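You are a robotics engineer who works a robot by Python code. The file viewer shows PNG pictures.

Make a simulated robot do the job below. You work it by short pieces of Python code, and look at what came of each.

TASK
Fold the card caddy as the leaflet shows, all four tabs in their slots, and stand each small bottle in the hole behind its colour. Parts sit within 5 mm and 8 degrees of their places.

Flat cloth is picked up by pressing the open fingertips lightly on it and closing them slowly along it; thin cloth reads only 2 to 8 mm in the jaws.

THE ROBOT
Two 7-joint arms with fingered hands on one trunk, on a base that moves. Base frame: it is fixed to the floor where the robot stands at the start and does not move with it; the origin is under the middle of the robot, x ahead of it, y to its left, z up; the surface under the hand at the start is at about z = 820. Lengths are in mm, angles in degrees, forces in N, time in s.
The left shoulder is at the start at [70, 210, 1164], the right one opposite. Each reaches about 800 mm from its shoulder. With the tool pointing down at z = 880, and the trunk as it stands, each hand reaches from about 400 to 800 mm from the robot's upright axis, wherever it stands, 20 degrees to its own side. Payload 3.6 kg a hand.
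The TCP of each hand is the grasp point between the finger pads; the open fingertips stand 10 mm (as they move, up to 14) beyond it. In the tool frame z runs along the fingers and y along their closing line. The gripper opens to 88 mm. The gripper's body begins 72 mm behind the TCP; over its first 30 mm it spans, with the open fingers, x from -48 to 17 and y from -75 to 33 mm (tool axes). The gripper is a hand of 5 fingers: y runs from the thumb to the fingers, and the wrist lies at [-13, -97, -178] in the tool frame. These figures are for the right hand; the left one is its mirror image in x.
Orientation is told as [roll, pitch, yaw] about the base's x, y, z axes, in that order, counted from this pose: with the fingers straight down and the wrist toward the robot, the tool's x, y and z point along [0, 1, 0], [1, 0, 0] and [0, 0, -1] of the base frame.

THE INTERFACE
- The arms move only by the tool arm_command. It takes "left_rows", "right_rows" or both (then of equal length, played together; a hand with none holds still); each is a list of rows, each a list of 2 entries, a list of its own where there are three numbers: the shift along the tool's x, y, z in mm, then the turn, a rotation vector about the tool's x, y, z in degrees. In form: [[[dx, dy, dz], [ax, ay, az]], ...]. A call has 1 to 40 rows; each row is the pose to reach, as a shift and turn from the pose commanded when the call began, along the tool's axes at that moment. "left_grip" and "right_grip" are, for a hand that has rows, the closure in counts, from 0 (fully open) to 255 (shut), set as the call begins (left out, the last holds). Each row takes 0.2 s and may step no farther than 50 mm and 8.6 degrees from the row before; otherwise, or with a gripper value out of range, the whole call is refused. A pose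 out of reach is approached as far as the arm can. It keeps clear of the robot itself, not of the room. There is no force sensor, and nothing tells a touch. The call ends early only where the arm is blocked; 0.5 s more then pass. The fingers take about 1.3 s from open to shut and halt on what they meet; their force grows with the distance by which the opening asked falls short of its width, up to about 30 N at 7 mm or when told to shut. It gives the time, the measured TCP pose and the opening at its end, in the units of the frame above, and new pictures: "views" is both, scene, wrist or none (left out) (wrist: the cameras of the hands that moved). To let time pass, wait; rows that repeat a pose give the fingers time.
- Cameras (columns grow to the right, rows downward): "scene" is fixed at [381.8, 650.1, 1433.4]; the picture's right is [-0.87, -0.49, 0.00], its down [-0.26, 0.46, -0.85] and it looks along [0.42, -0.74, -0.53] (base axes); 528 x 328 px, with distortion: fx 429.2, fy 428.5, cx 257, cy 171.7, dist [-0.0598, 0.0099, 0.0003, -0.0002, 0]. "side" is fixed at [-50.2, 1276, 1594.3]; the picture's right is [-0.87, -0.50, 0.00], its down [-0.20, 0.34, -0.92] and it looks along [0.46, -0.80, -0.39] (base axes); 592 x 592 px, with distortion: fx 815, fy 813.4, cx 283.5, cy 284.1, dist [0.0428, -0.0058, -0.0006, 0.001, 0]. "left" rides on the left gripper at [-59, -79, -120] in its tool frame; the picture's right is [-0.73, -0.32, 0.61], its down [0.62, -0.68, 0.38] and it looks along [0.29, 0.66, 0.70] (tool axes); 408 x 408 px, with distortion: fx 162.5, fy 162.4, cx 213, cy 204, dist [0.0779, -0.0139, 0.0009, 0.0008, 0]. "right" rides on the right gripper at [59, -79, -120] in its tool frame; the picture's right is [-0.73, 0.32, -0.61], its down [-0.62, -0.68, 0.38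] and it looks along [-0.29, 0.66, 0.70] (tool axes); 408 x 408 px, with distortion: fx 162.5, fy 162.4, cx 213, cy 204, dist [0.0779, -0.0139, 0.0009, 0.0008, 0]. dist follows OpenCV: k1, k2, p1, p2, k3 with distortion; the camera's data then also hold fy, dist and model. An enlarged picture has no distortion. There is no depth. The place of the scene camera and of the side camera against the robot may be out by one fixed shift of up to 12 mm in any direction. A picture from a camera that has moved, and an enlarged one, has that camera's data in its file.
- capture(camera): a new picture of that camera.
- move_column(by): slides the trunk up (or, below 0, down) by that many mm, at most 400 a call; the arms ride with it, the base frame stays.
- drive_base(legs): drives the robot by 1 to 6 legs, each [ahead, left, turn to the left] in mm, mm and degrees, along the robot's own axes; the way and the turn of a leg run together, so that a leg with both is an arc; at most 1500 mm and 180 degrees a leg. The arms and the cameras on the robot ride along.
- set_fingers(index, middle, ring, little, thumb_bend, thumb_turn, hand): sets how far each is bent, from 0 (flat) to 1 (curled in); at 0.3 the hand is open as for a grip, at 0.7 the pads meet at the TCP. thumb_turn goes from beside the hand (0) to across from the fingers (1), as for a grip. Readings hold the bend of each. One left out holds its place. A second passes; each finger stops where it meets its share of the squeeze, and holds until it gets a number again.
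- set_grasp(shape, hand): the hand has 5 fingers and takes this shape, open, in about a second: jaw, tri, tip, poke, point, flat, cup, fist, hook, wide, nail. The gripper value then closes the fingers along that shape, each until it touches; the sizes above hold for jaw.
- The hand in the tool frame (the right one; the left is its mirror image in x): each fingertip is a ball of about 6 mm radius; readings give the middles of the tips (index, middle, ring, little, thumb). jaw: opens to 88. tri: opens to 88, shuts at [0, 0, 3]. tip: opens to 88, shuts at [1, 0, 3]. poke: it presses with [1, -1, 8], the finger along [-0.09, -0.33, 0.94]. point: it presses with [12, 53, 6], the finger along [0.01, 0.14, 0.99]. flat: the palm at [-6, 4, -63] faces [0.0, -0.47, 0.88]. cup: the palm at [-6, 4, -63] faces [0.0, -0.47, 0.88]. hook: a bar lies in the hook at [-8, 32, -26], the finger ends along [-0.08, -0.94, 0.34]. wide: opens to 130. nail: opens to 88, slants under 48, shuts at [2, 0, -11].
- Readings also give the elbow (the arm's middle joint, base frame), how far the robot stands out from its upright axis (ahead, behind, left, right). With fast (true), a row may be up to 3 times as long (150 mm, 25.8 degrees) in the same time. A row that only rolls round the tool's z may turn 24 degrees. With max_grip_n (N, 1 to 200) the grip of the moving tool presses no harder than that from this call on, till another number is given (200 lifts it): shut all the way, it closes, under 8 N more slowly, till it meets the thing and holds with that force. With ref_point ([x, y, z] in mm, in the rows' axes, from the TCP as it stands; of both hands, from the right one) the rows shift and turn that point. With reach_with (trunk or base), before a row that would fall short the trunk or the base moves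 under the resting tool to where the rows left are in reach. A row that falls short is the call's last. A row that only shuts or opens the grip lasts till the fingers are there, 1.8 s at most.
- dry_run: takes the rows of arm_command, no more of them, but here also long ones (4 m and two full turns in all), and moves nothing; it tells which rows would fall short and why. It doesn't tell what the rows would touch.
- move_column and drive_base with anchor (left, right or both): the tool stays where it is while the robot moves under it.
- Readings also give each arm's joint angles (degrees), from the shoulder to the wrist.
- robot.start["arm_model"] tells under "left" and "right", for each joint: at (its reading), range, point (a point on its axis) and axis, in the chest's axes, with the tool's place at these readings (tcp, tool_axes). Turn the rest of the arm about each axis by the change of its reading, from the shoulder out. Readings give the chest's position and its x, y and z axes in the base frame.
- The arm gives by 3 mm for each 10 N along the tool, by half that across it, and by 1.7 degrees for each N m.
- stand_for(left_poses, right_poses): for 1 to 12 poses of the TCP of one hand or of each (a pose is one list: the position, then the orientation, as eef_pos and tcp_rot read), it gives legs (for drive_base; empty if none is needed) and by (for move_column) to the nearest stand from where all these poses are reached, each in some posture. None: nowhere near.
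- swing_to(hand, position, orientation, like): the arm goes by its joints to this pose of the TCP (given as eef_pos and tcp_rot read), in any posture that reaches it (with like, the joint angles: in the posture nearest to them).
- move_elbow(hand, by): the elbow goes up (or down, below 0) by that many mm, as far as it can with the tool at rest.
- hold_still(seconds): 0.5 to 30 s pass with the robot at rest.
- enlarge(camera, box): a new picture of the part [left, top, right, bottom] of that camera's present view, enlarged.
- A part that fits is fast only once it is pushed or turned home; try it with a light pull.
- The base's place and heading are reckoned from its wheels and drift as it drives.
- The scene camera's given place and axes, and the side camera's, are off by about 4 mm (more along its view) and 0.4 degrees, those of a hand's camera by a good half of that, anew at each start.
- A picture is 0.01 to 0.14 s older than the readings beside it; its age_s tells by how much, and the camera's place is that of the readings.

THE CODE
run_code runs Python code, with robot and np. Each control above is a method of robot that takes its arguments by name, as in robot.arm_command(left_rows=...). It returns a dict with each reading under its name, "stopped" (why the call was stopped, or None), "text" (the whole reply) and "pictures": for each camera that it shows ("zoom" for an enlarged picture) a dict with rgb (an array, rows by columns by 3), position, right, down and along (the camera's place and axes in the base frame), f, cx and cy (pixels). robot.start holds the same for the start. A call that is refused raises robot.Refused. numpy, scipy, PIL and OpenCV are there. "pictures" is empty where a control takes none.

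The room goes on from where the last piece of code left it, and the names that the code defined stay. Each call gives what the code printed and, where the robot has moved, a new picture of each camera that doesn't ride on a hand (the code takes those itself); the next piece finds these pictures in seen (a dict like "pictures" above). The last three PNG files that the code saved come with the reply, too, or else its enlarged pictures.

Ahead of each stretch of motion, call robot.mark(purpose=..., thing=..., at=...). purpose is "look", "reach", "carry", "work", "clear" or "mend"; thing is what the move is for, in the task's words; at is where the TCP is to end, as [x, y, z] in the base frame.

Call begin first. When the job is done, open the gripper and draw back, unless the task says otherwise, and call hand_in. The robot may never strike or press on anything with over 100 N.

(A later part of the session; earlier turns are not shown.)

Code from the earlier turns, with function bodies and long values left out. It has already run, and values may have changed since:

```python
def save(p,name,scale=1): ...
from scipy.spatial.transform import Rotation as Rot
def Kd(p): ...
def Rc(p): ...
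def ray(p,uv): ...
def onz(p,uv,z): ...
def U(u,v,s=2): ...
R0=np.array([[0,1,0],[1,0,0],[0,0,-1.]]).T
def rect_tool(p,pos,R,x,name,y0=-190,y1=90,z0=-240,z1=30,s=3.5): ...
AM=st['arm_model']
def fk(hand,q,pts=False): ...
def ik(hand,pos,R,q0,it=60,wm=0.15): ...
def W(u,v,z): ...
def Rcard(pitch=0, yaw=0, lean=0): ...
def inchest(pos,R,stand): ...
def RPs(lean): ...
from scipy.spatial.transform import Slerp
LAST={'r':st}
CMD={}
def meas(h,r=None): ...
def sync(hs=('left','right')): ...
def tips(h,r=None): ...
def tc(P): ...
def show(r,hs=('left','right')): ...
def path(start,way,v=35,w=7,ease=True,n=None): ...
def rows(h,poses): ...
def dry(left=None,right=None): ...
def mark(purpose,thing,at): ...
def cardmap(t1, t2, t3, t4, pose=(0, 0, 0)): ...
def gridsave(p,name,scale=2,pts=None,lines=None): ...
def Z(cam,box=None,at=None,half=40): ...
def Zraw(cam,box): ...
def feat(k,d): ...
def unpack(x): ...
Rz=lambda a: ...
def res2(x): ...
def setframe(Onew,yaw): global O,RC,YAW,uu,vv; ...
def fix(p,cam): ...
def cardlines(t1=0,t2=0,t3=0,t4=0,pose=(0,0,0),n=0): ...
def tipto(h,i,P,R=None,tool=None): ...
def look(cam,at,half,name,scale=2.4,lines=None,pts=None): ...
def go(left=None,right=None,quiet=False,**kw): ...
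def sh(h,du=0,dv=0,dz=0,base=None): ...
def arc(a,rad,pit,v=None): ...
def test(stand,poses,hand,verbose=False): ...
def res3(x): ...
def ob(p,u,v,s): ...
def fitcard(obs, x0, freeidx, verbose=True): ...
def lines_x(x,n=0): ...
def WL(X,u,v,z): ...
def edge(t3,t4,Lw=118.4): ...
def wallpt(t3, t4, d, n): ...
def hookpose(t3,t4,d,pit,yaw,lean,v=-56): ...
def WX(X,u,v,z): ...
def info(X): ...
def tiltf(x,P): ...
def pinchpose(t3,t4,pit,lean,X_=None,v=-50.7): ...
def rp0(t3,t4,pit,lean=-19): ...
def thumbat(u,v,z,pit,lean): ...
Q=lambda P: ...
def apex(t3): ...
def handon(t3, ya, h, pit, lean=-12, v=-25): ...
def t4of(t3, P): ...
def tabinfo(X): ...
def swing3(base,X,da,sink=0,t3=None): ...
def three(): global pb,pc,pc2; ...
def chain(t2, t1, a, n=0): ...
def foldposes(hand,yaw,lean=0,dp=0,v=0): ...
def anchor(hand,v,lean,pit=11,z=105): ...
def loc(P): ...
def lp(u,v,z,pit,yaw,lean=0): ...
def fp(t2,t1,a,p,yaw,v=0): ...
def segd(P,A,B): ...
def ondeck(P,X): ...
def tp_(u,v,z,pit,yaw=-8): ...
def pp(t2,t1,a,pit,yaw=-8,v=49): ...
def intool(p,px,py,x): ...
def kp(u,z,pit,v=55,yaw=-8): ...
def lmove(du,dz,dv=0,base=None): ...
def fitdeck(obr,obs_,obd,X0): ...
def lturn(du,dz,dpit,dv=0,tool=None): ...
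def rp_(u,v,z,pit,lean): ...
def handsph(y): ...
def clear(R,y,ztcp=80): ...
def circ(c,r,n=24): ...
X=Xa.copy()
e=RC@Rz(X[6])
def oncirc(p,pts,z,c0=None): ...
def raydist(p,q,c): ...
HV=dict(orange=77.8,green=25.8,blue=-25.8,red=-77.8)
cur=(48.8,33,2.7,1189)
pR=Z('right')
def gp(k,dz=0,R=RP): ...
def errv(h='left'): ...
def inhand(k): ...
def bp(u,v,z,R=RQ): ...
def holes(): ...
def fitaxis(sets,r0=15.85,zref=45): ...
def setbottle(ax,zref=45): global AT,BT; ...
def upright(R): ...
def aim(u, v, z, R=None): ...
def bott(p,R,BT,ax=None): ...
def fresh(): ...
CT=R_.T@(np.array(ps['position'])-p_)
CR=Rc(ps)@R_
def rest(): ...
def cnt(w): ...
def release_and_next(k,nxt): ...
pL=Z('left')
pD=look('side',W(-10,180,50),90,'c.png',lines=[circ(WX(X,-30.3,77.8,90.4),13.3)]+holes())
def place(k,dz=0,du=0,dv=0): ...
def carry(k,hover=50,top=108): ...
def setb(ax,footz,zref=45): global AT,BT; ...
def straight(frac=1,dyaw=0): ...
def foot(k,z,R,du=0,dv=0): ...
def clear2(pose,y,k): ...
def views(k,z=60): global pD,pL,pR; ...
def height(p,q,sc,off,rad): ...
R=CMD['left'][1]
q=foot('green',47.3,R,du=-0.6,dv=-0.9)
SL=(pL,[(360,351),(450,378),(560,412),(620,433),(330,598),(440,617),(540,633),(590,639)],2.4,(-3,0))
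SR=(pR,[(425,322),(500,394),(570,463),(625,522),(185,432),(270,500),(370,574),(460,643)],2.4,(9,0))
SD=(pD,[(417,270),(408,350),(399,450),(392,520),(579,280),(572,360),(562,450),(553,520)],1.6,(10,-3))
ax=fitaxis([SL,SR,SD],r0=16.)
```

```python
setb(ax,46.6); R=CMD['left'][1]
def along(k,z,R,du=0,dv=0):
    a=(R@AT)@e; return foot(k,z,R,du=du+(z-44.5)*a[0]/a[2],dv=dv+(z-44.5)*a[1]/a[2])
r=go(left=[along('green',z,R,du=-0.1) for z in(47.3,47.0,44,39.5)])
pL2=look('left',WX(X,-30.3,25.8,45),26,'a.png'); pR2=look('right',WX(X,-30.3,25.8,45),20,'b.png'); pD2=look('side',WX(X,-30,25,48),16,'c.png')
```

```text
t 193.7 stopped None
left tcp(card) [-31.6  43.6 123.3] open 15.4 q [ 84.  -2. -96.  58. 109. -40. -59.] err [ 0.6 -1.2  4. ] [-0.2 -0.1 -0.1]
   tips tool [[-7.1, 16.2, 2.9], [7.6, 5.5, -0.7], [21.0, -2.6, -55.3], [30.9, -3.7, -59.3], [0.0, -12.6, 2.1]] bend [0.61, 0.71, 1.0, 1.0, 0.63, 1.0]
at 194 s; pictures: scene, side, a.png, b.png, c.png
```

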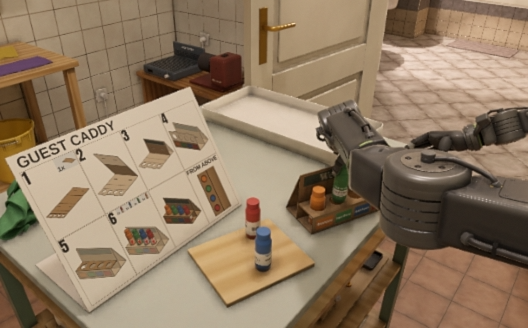

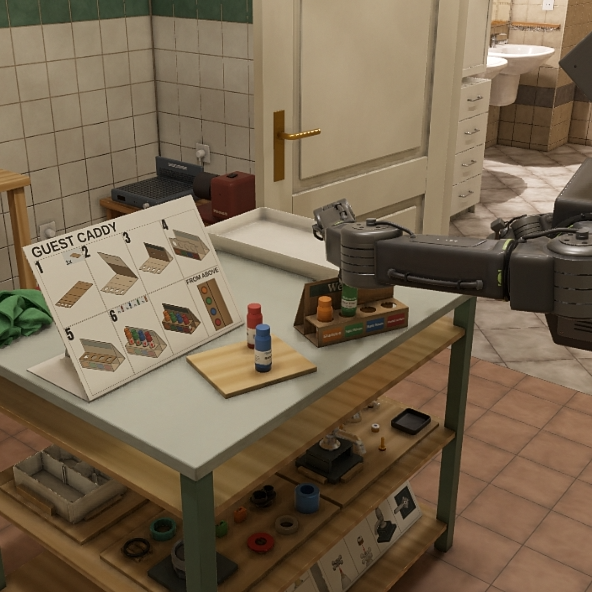

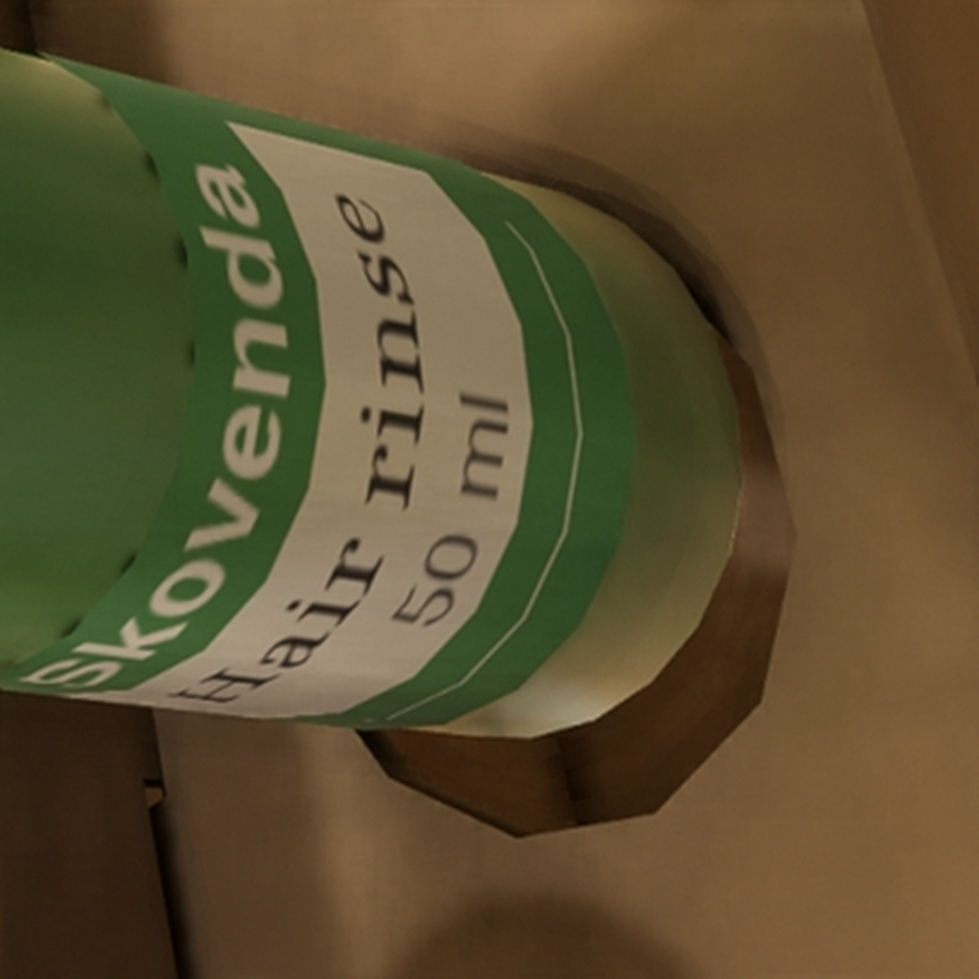

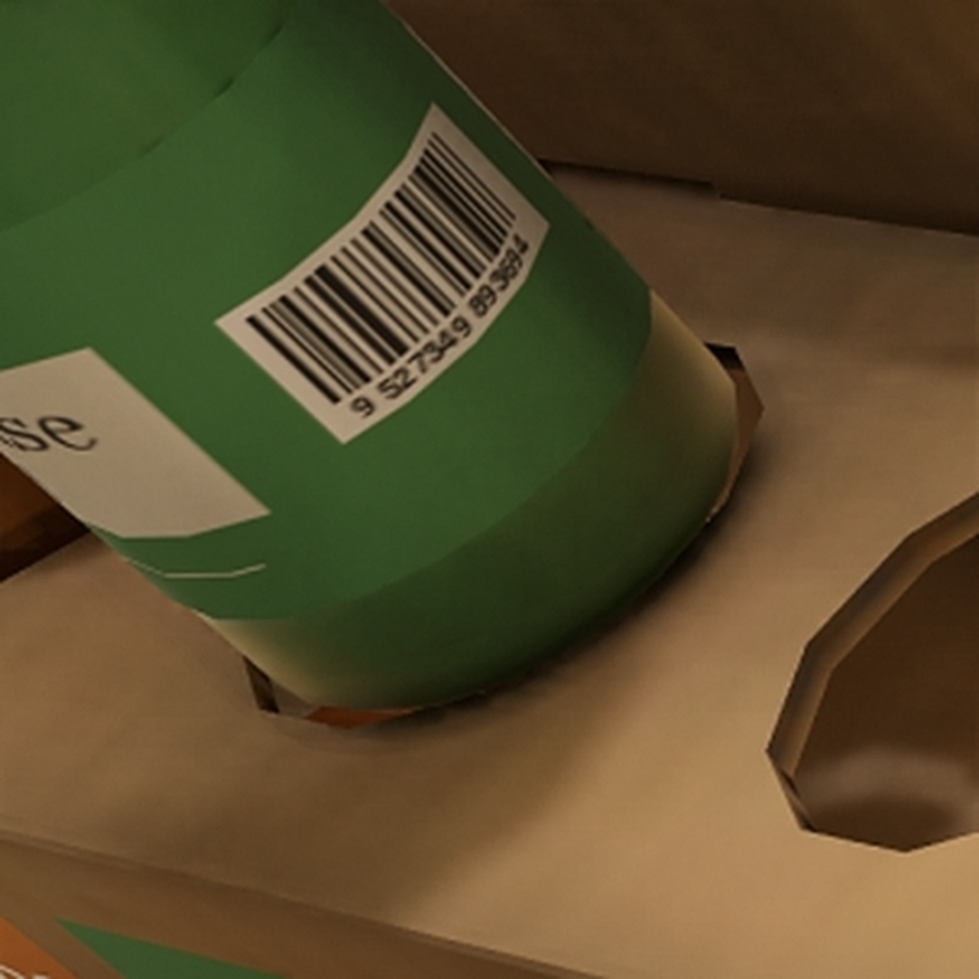

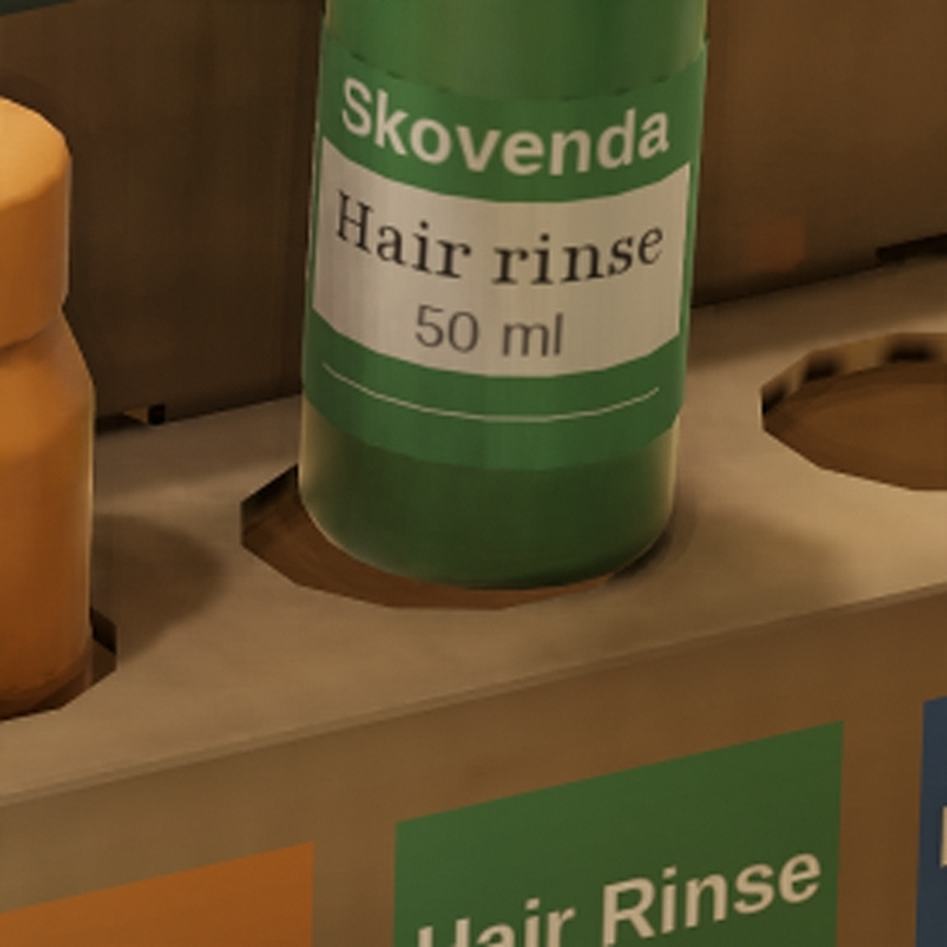

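```python
pLold=pL
def handof(p):  # hand pose from a (fixed) full picture
    R=Rc(p).T@CR; return np.array(p['position'])-R@CT
print('cam before',loc(np.array(pLold['position'])).round(1))
views('green',60)
print('cam now',loc(np.array(pL['position'])).round(1))
print(loc(rest()[0]),loc(CMD['left'][0]),np.degrees(Rot.from_matrix(rest()[1]@CMD['left'][1].T).as_rotvec())@e)
print(LAST['r']['text'])
```

```text
cam before [[-146.9   64.2  209.8]]
cam now [[-143.    64.3  208.3]]
[[-25.3  27.1 124.7]] [[-25.5  26.2 119.2]] [-0.2 -0.2  0. ]
time: 193.7
left_eef_pos: [619.2, -127.4, 945.6]
left_tcp_rot: [19.8, -4.2, -100.0]
left_opening: 15.4
left_shape: tri
left_bend: [0.61, 0.71, 1.0, 1.0, 0.63, 1.0]
left_fingertips: [[-7.1, 16.2, 2.9], [7.6, 5.5, -0.7], [21.0, -2.6, -55.3], [30.9, -3.7, -59.3], [0.0, -12.6, 2.1]]
left_joint angles: [83.5, -2.3, -95.6, 58.0, 108.6, -40.5, -59.0]
left_elbow: [412.0, 216.1, 1154.9]
right_eef_pos: [480.1, -299.3, 922.5]
right_tcp_rot: [52.9, -0.1, -33.6]
right_opening: 75.7
right_shape: jaw
right_bend: [0.36, 0.36, 0.36, 0.39, 0.35, 0.98]
right_fingertips: [[4.5, 43.0, 3.6], [-9.1, 44.6, 3.7], [-23.4, 44.6, 0.3], [-34.8, 40.5, -11.6], [0.0, -44.0, 3.8]]
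right_joint angles: [-66.3, 68.6, 35.6, 127.1, 11.2, -15.9, 122.6]
right_elbow: [61.5, -469.4, 1129.5]
left joints allow a turn about the tool's z of: [30.0, -10.0]
trunk travel left (down, up): [-725.0, 215.0]
robot x, y, heading: [45.7, 32.9, 2.7]
stands out: [598.0, 267.0, 267.0, 576.0]
chest position: [48.9, 32.1, 1191.5]
chest axes: [[0.9989, 0.0473, -0.0013], [-0.0473, 0.9989, 0.0017], [0.0014, -0.0016, 1.0]]
at 194 s; pictures: a.png, b.png, c.png
```

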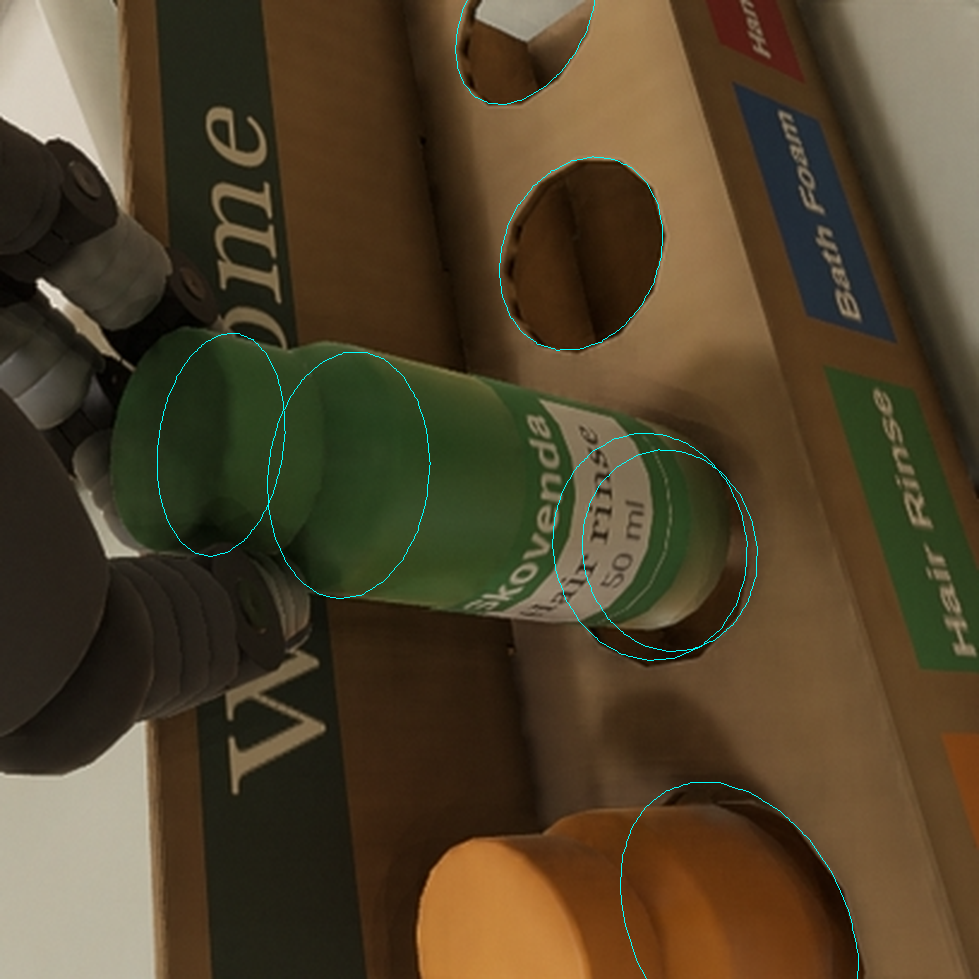

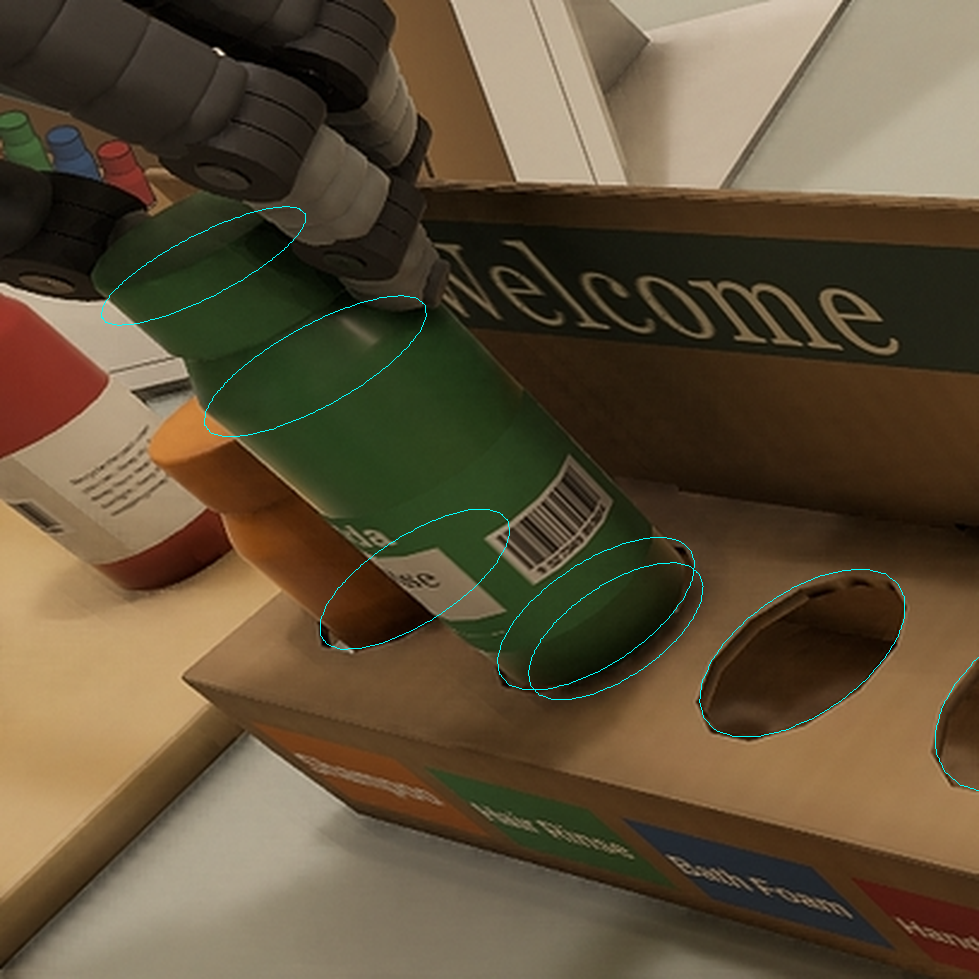

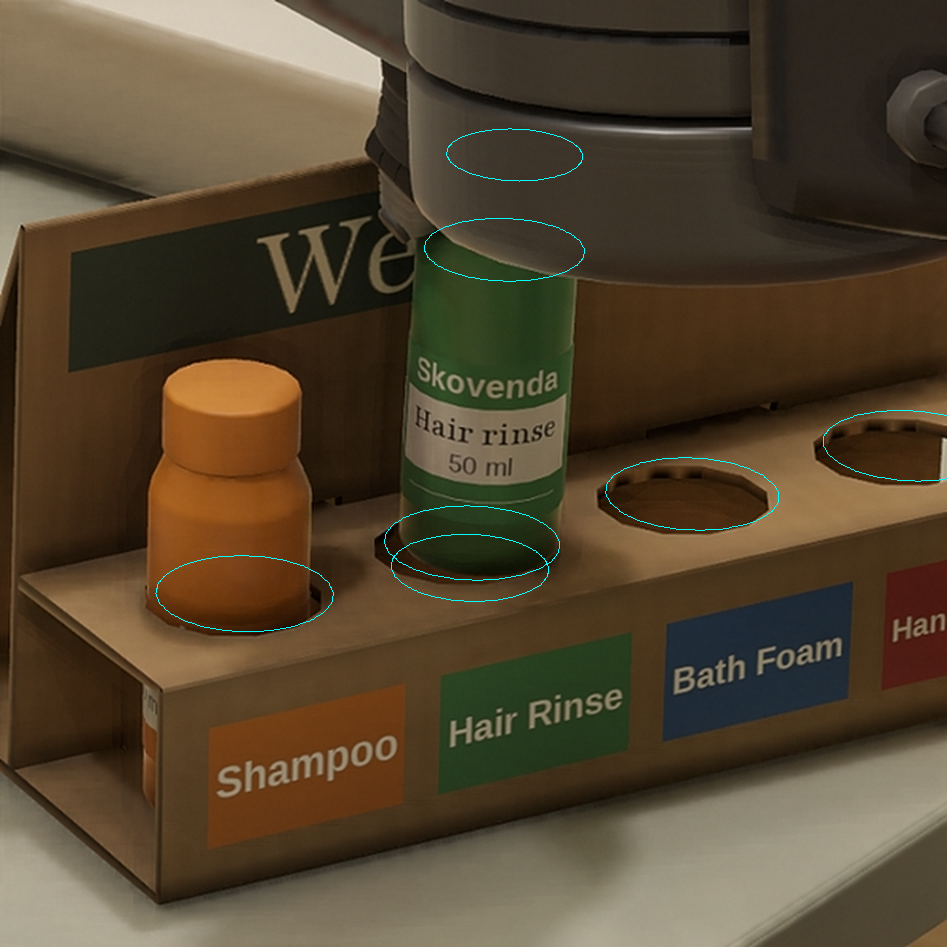

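```python
R=CMD['left'][1]
def tilted(R,tu,tv):
    a=R@AT; b=e@np.array([np.tan(np.radians(tu)),np.tan(np.radians(tv)),1]); b/=np.linalg.norm(b)
    w=np.cross(a,b); return Rot.from_rotvec(w/np.linalg.norm(w)*np.arcsin(np.linalg.norm(w))).as_matrix()@R
Rt=tilted(R,-6.5,-6.5); Rh=Slerp([0,1],Rot.from_matrix([R,Rt]))([0.3,0.7]).as_matrix()
a=[foot('green',45,R),foot('green',48.5,Rh[0],du=0.5,dv=0.7),foot('green',50,Rh[1],du=1.4,dv=1.6),foot('green',50,Rt,du=1.8,dv=2.1)]
print(test(cur,a,'left'))
r=go(left=a)
def views2(k,z=60):
    global pL,pR,pD
    L=holes()
    pL=Z('left',box=[190,165,330,305]); gridsave(pL,'a.png',2.4,lines=L)
    pR=look('right',WX(X,-30.3,HV[k],z+15),52,'b.png',lines=L)
    pD=look('side',WX(X,-30.3,HV[k],z),45,'c.png',lines=L)
    print('hand',loc(rest()[0]).round(1),'cmd',loc(CMD['left'][0]).round(1))
views2('green')
```

```text
[20. 20. 21. 22.]
t 195.1 stopped None
left tcp(card) [-36.6  43.1 130.8] open 0.0 q [  87.   -0. -100.   65.  102.  -36.  -51.] err [-0.1 -0.   1.1] [-0.   0.3  0. ]
   tips tool [[-6.7, 5.4, 3.7], [7.4, 3.0, 4.7], [20.9, -5.7, -46.9], [29.7, -6.4, -52.7], [0.6, -6.3, 3.2]] bend [0.69, 0.71, 0.95, 0.96, 0.7, 1.0]
hand [[-30.2  26.1 132. ]] cmd [[-28.8  23.  129.7]]
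at 196 s; pictures: scene, side, a.png, b.png, c.png
```

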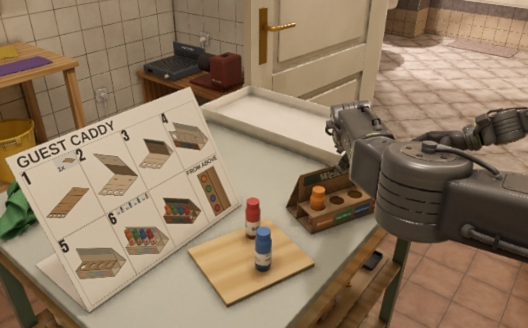

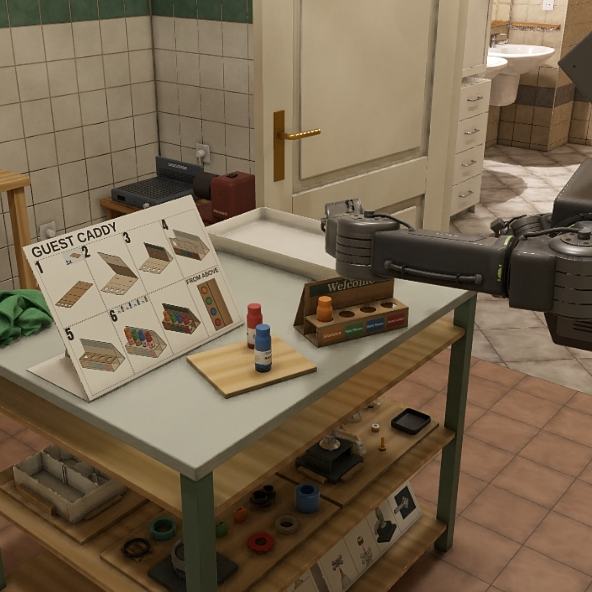

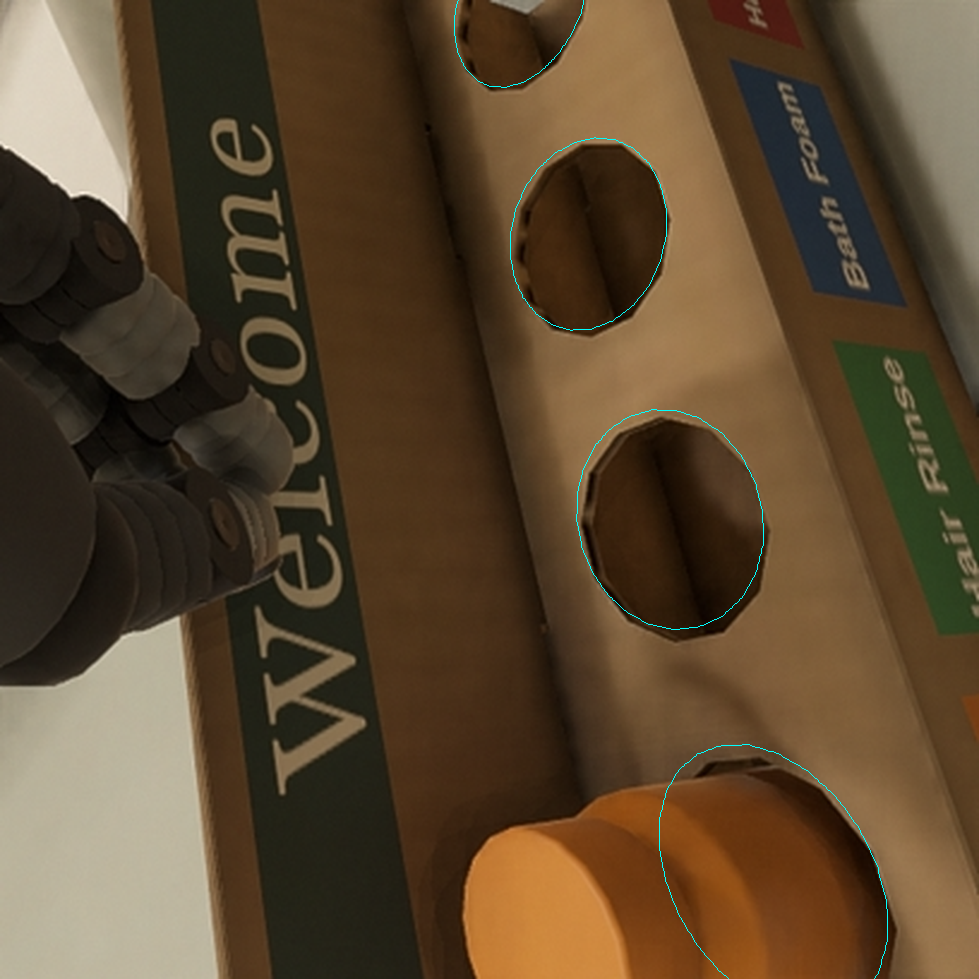

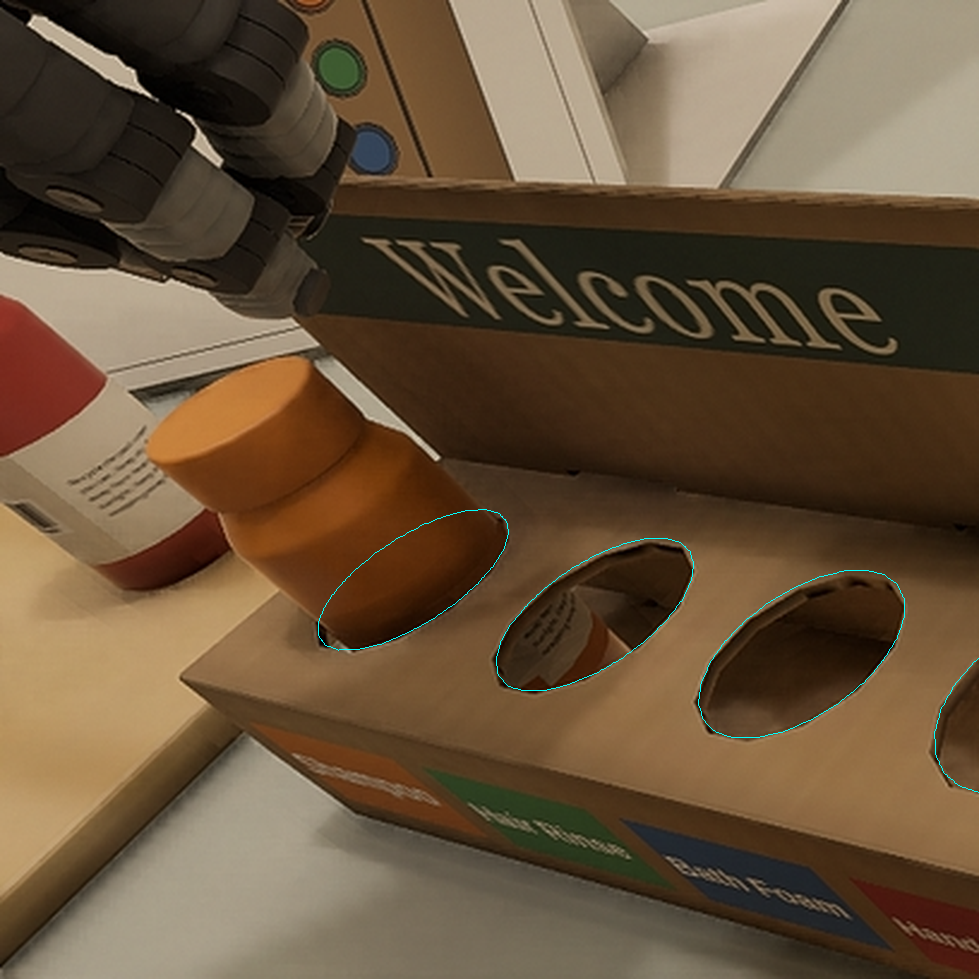

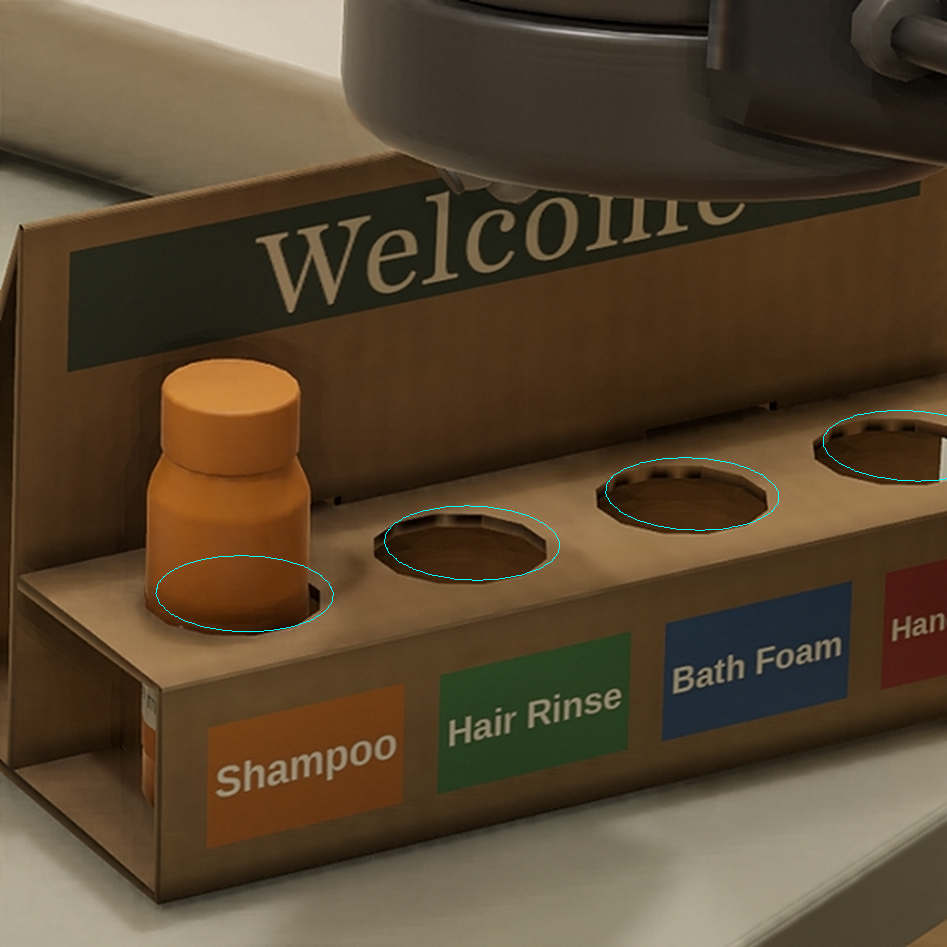

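```python
pL=Z('left'); save(pL,'a.png',2.4)
pR=Z('right'); save(pR,'b.png',2.4)
pD=Z('side'); save(pD,'c.png',1.8)
```

```text
at 196 s; pictures: a.png, b.png, c.png
```

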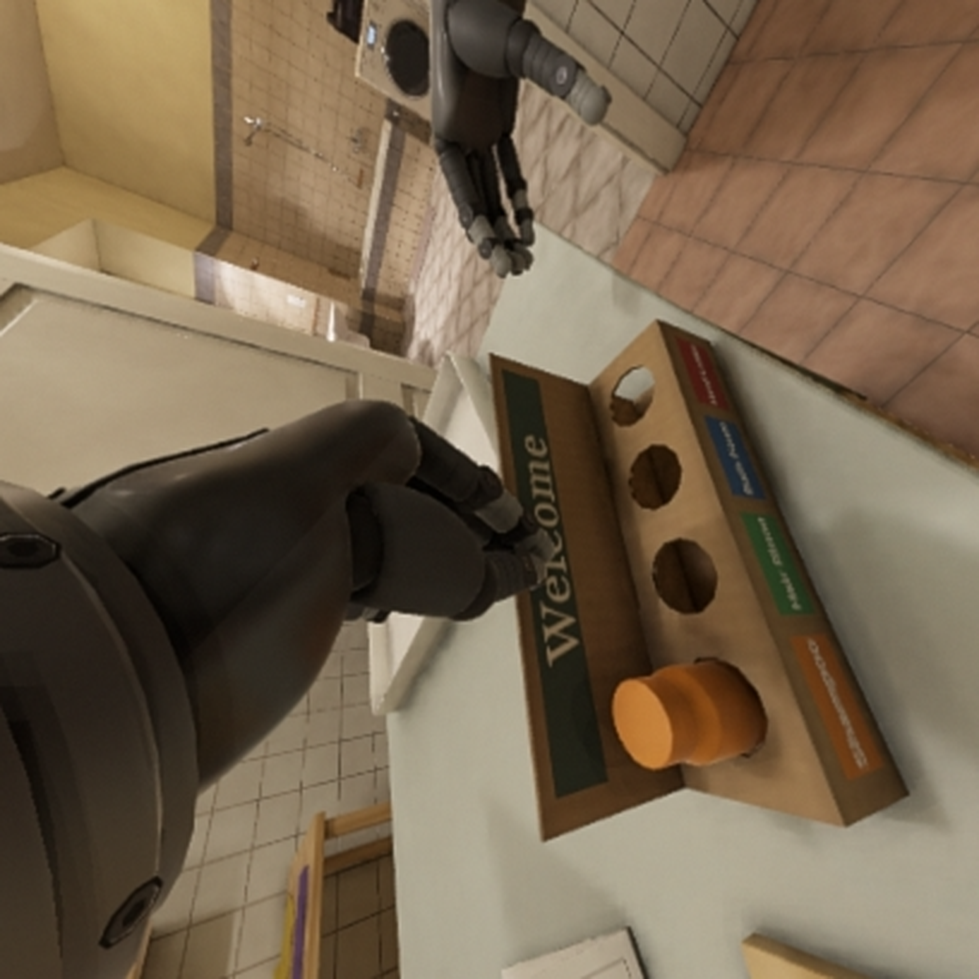

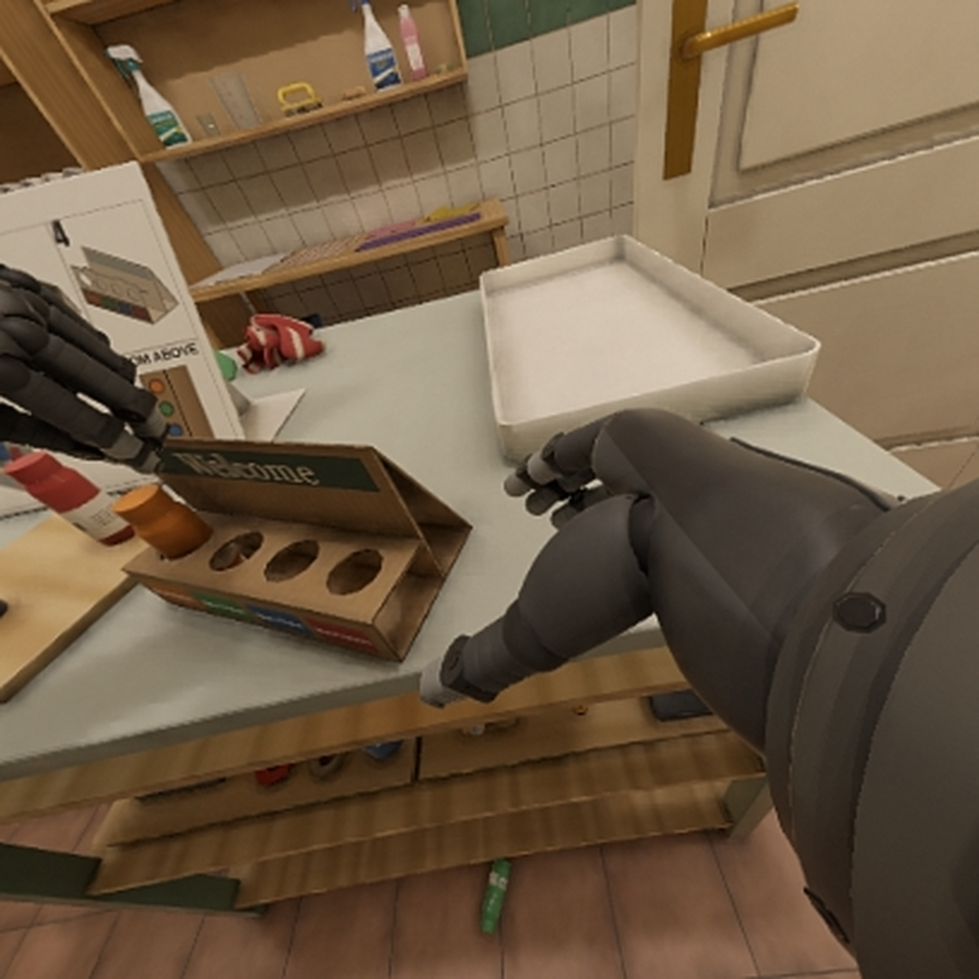

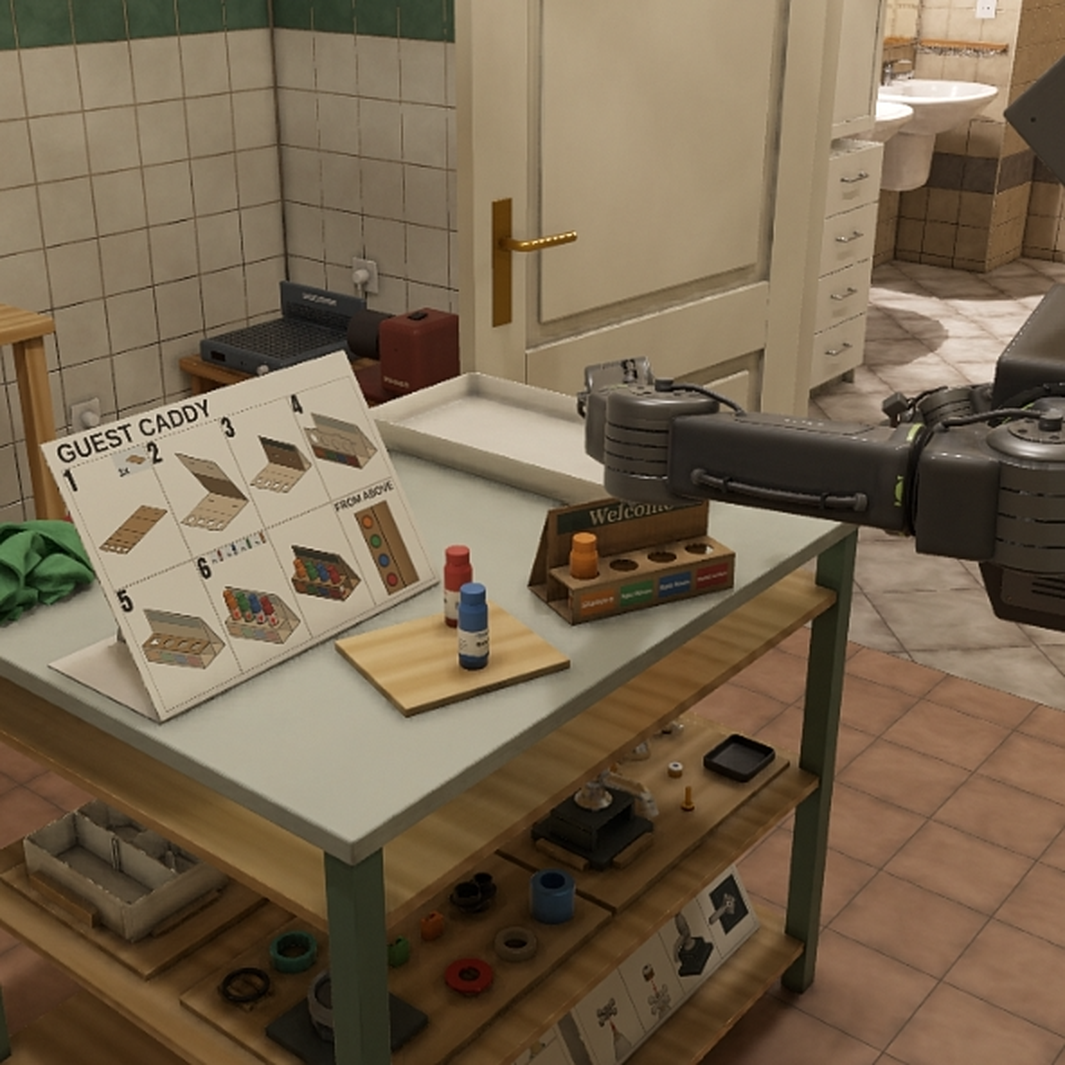

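```python
print(onz(pR,U(503,862,2.4),16),onz(pR,U(488,930,2.4),16))
def greenblob(p):
    im=np.asarray(p['rgb']).astype(float); m=(im[...,1]>im[...,0]*1.25)&(im[...,1]>im[...,2]*1.25)&(im[...,1]>45); return m
for i in range(3):
    p=Z('right'); m=greenblob(p); m[:340]=0; m[:,:125]=0; yy,xx=np.nonzero(m)
    print(len(xx),onz(p,(xx.mean(),yy.mean()),16) if len(xx) else None,p.get('age_s'))
pF=Z('right',box=[166,328,246,408]); save(pF,'a.png',2.4)
print(robot.start['text'][:1500]); print(robot.start.keys())
```

```text
[ 545.1 -104.2   16. ] [472.9 -59.6  16. ]
109 [504.9 -77.6  16. ] 0.029
106 [505.3 -77.7  16. ] 0.029
109 [504.9 -77.4  16. ] 0.029
time: 0.0
left_eef_pos: [524.1, 207.8, 1107.1]
left_tcp_rot: [0.0, 0.1, 0.0]
left_opening: 87.9
left_shape: jaw
left_bend: [0.3, 0.3, 0.3, 0.3, 0.3, 0.97]
left_fingertips: [[-4.2, 48.9, 2.5], [9.5, 50.3, 3.8], [22.9, 50.5, -0.8], [36.2, 48.1, -15.9], [0.3, -49.5, 0.3]]
left_joint angles: [107.6, 56.7, -88.5, 114.0, 74.1, -80.9, 58.4]
left_elbow: [254.3, 451.3, 1223.7]
right_eef_pos: [522.0, -201.5, 1099.6]
right_tcp_rot: [0.1, 0.0, -0.1]
right_opening: 87.5
right_shape: jaw
right_bend: [0.3, 0.3, 0.3, 0.3, 0.3, 0.97]
right_fingertips: [[4.9, 49.1, 1.4], [-8.7, 49.7, 3.1], [-23.0, 49.4, 0.6], [-35.9, 47.4, -15.6], [-0.6, -50.2, 1.5]]
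right_joint angles: [107.2, 56.3, -88.8, 115.3, 73.3, -80.9, 60.3]
right_elbow: [256.5, -448.7, 1221.7]
trunk travel left (down, up): [-700.0, 240.0]
robot x, y, heading: [-1.0, -0.3, 0.1]
stands out: [589.0, 267.0, 516.0, 514.0]
chest position: [3.5, -0.1, 1164.8]
chest axes: [[1.0, 0.0, -0.0027], [0.0, 1.0, 0.0], [0.0027, 0.0, 1.0]]
dict_keys(['stopped', 'text', 'time', 'left_eef_pos', 'left_tcp_rot', 'left_opening', 'left_shape', 'left_bend', 'left_fingertips', 'left_joint angles', 'left_elbow', 'right_eef_pos', 'right_tcp_rot', 'right_opening', 'right_shape', 'right_bend', 'right_fingertips', 'right_joint angles', 'right_elbow', 'trunk travel left (down, up)', 'robot x, y, heading', 'stands out', 'chest position', 'chest axes', 'pictures', 'arm_model'])
at 196 s; pictures: a.png
```

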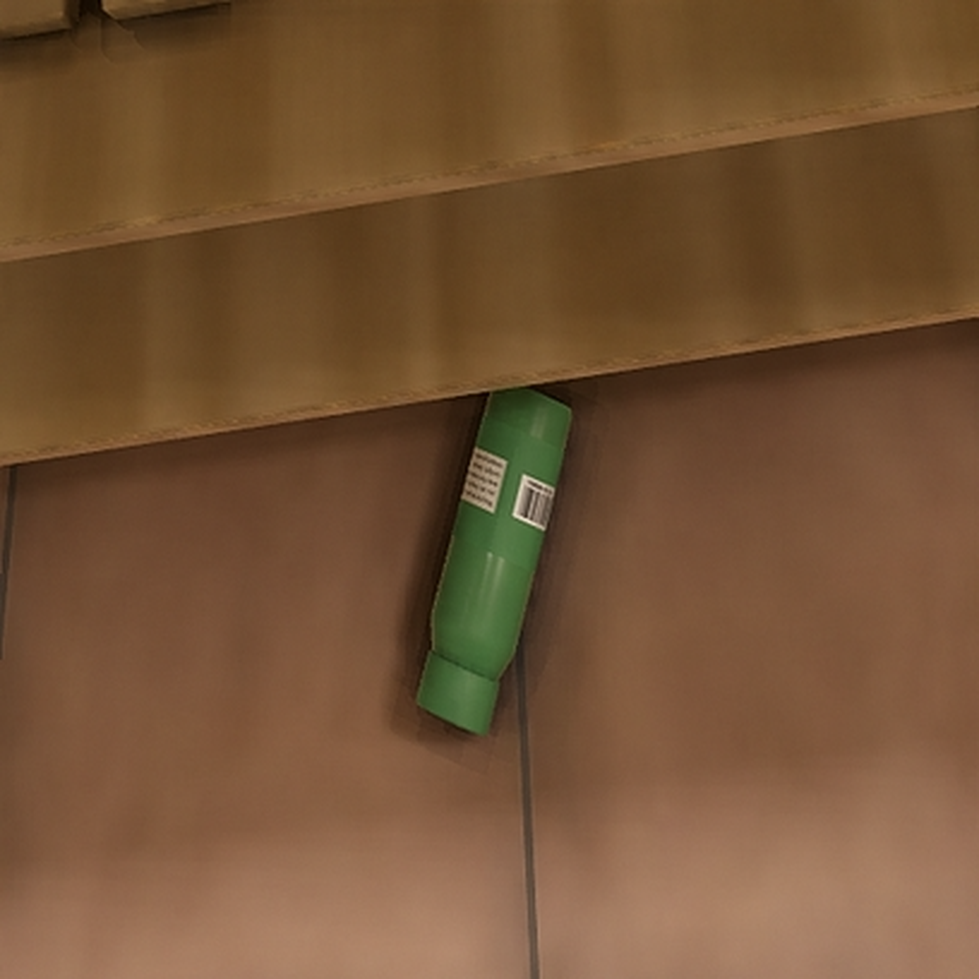

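```python
print(robot.start['arm_model'])
foot_f=onz(pF,U(535,396,2.4),16); cap_f=onz(pF,U(452,720,2.4),16); print(foot_f,cap_f,np.linalg.norm(foot_f-cap_f),tc(foot_f),tc(cap_f))
# table legs, shelves from the side camera: intersect with the vertical plane u=-122
def onu(p,uv,u):
    o,v=ray(p,uv); o2=tc(o); v2=tc(o+v)-o2; P=o2+v2*(u-o2[0])/v2[0]; return P.round(0),round(W(*P)[2])
for n,q in dict(topR=(858,528),topL=(355,848),legR_foot=(803,992),shelf1R=(836,595),shelf2R=(816,778),shelf3R=(802,945),shelf1L=(388,940),shelf2m=(520,1005)).items():
    print(n,onu(pD,U(*q,1.8),-122))
print(tc(onz(pD,U(803,992,1.8),0)),tc(onz(pD,U(858,528,1.8),820)),tc(onz(pD,U(355,848,1.8),820)))
```

```text
{'left': {'at': [107.63, 56.71, -88.48, 113.97, 74.12, -80.94, 58.39], 'range': [[-66.0, 170.0], [-23.0, 147.0], [-147.0, 147.0], [2.0, 144.0], [-164.0, 164.0], [-81.0, 81.0], [-172.0, 172.0]], 'point': [[66.8, 142.3, 0.3], [66.8, 210.3, 0.3], [114.9, 287.2, 15.8], [250.1, 450.7, 59.9], [320.6, 388.1, 85.2], [421.0, 221.5, 122.5], [454.3, 221.6, 78.7]], 'axis': [[0.0, -1.0, 0.0], [-0.3054, 0.0, 0.9522], [-0.5227, -0.8359, -0.1677], [0.3264, -0.0145, -0.9451], [-0.5073, 0.841, -0.1881], [-0.6778, -0.5242, -0.5156], [-0.6054, 0.0, 0.7959]], 'slides': [False, False, False, False, False, False, False], 'tcp': [518.7, 209.0, -54.9], 'tool_axes': [[-0.0001, 1.0, 0.0], [1.0, 0.0001, 0.0045], [0.0045, 0.0, -1.0]]}, 'right': {'at': [107.15, 56.25, -88.84, 115.28, 73.25, -80.94, 60.31], 'range': [[-66.0, 170.0], [-23.0, 147.0], [-147.0, 147.0], [2.0, 144.0], [-164.0, 164.0], [-81.0, 81.0], [-172.0, 172.0]], 'point': [[66.8, -142.4, 0.3], [66.8, -210.3, 0.3], [115.6, -286.8, 15.5], [252.4, -449.2, 58.8], [321.4, -384.3, 82.4], [417.6, -214.5, 116.1], [450.9, -214.6, 72.4]], 'axis': [[0.0, -1.0, 0.0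], [0.2975, 0.0, -0.9547], [0.5304, -0.8315, 0.1653], [-0.3136, -0.0113, 0.9495], [0.4857, 0.8573, 0.1706], [0.691, -0.496, 0.5258], [0.6052, -0.0008, -0.7961]], 'slides': [False, False, False, False, False, False, False], 'tcp': [515.3, -202.1, -61.3], 'tool_axes': [[0.0012, 1.0, -0.0002], [1.0, -0.0012, 0.0042], [0.0042, -0.0002, -1.0]]}}
[ 545.8 -106.3   16. ] [471.1 -57.7  16. ] 89.11123741210189 [-107.7   50.3 -806.3] [-190.4   83.6 -806.3]
topR (array([-122., -352.,  -16.]), 807)
topL (array([-122.,  562.,  -30.]), 792)
legR_foot (array([-122., -317., -770.]), 52)
shelf1R (array([-122., -308.,  -99.]), 724)
shelf2R (array([-122., -299., -381.]), 441)
shelf3R (array([-122., -301., -673.]), 150)
shelf1L (array([-122.,  526., -155.]), 668)
shelf2m (array([-122.,  334., -361.]), 461)
[ -93.7 -371.9 -822.3] [-136.1 -324.3   -2.3] [-150.8  586.9   -2.3]
at 196 s; pictures: none, as the robot has not moved
```

```python
for q in[(0,465),(500,387),(979,318)]:
    print([tc(onz(pF,U(*q,2.4),z)).round(0)[:2] for z in(80,110,140)])
av=(cap_f-foot_f); av/=np.linalg.norm(av); zz=np.array([0,0,1.])
def Rfloor(al,a=None):
    a=av if a is None else a; c,s_=np.cos(np.radians(al)),np.sin(np.radians(al)); x=c*a-s_*zz; z=-s_*a-c*zz; return np.column_stack([x,np.cross(z,x),z])
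def Rside(al,hd):
    f=np.array([np.cos(np.radians(hd)),np.sin(np.radians(hd)),0]); c,s_=np.cos(np.radians(al)),np.sin(np.radians(al)); x=c*zz+s_*f; z=c*f-s_*zz; return np.column_stack([x,np.cross(z,x),z])
rng=np.random.default_rng(0)
def best(hand,p,R,stand,n=10):
    rg=np.array(AM[hand]['range']); out=[]
    for i in range(n):
        q0=LAST['r'][hand+'_joint angles'] if i==0 else rg[:,0]+(rg[:,1]-rg[:,0])*rng.uniform(.15,.85,7)
        q,er,m=ik(hand,*inchest(p,R,stand),q0,it=60)
        if er<2 and m>0: out.append((round(m),q.round(0).tolist()))
    return sorted(out,reverse=True)[:2]
PG=foot_f+av*63
def eul(R): return [round(float(a),1) for a in Rot.from_matrix(R@R0.T).as_euler('xyz',degrees=True)]
print(eul(meas('right')[1]),LAST['r']['right_tcp_rot'])
for al in(25,):
    print('stand_for',robot.stand_for(right_poses=[[*map(float,PG.round(1)),*eul(Rfloor(al))],[*map(float,(PG+[-30,10,120]).round(1)),*eul(Rfloor(al))]])['text'])
    for st_ in[(48.8,33,2.7,480),(48.8,33,2.7,560),(-50,60,2.7,520),(-50,120,-10,520),(0,180,-15,520)]:
        print('floor',st_,best('right',PG,Rfloor(al),st_))
    for st_ in[(48.8,33,2.7,1189),(48.8,33,2.7,1100),(48.8,150,0,1150),(0,180,-15,1150),(48.8,100,-20,1150)]:
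        print('hole',st_,best('right',WX(X,-30.3,25.8,64),Rside(al,-8),st_))
```

```text
[array([-119.,  236.]), array([-122.,  223.]), array([-126.,  210.])]
[array([-112.,   49.]), array([-116.,   42.]), array([-119.,   35.])]
[array([-107., -124.]), array([-111., -126.]), array([-115., -127.])]
[52.9, -0.1, -33.6] [52.9, -0.1, -33.6]
stand_for legs: []
by: -600.0
floor (48.8, 33, 2.7, 480) [(36, [30.0, 45.0, -76.0, 108.0, 4.0, -45.0, 21.0]), (36, [27.0, 44.0, -72.0, 108.0, 4.0, -45.0, 18.0])]
floor (48.8, 33, 2.7, 560) [(47, [25.0, 38.0, -76.0, 90.0, -6.0, -34.0, 26.0]), (39, [-4.0, 16.0, -26.0, 90.0, 12.0, -36.0, -38.0])]
floor (-50, 60, 2.7, 520) [(54, [42.0, 37.0, -82.0, 80.0, 17.0, -27.0, 14.0]), (53, [49.0, 38.0, -94.0, 80.0, 11.0, -26.0, 28.0])]
floor (-50, 120, -10, 520) [(47, [36.0, 24.0, -64.0, 67.0, 44.0, -28.0, -35.0]), (46, [56.0, 27.0, -101.0, 67.0, 33.0, -15.0, 6.0])]
floor (0, 180, -15, 520) [(56, [42.0, 33.0, -78.0, 74.0, 50.0, -21.0, -32.0]), (48, [54.0, 33.0, -99.0, 74.0, 39.0, -14.0, -6.0])]
hole (48.8, 33, 2.7, 1189) [(8, [7.0, -15.0, -13.0, 95.0, 104.0, 71.0, -41.0]), (8, [7.0, -15.0, -13.0, 95.0, 104.0, 70.0, -41.0])]
hole (48.8, 33, 2.7, 1100) [(4, [11.0, -19.0, -13.0, 106.0, 106.0, 75.0, -57.0]), (4, [11.0, -19.0, -13.0, 106.0, 106.0, 75.0, -57.0])]
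hole (48.8, 150, 0, 1150) [(14, [8.0, -9.0, -3.0, 106.0, -60.0, -65.0, 123.0]), (14, [8.0, -9.0, -3.0, 106.0, -60.0, -65.0, 123.0])]
hole (0, 180, -15, 1150) [(14, [26.0, -9.0, -17.0, 80.0, -57.0, -63.0, 132.0]), (13, [26.0, -10.0, -16.0, 80.0, 122.0, 62.0, -49.0])]
hole (48.8, 100, -20, 1150) [(7, [19.0, -16.0, -30.0, 84.0, -64.0, -70.0, 135.0]), (6, [19.0, -17.0, -30.0, 84.0, -64.0, -70.0, 135.0])]
at 196 s; pictures: scene, side
```

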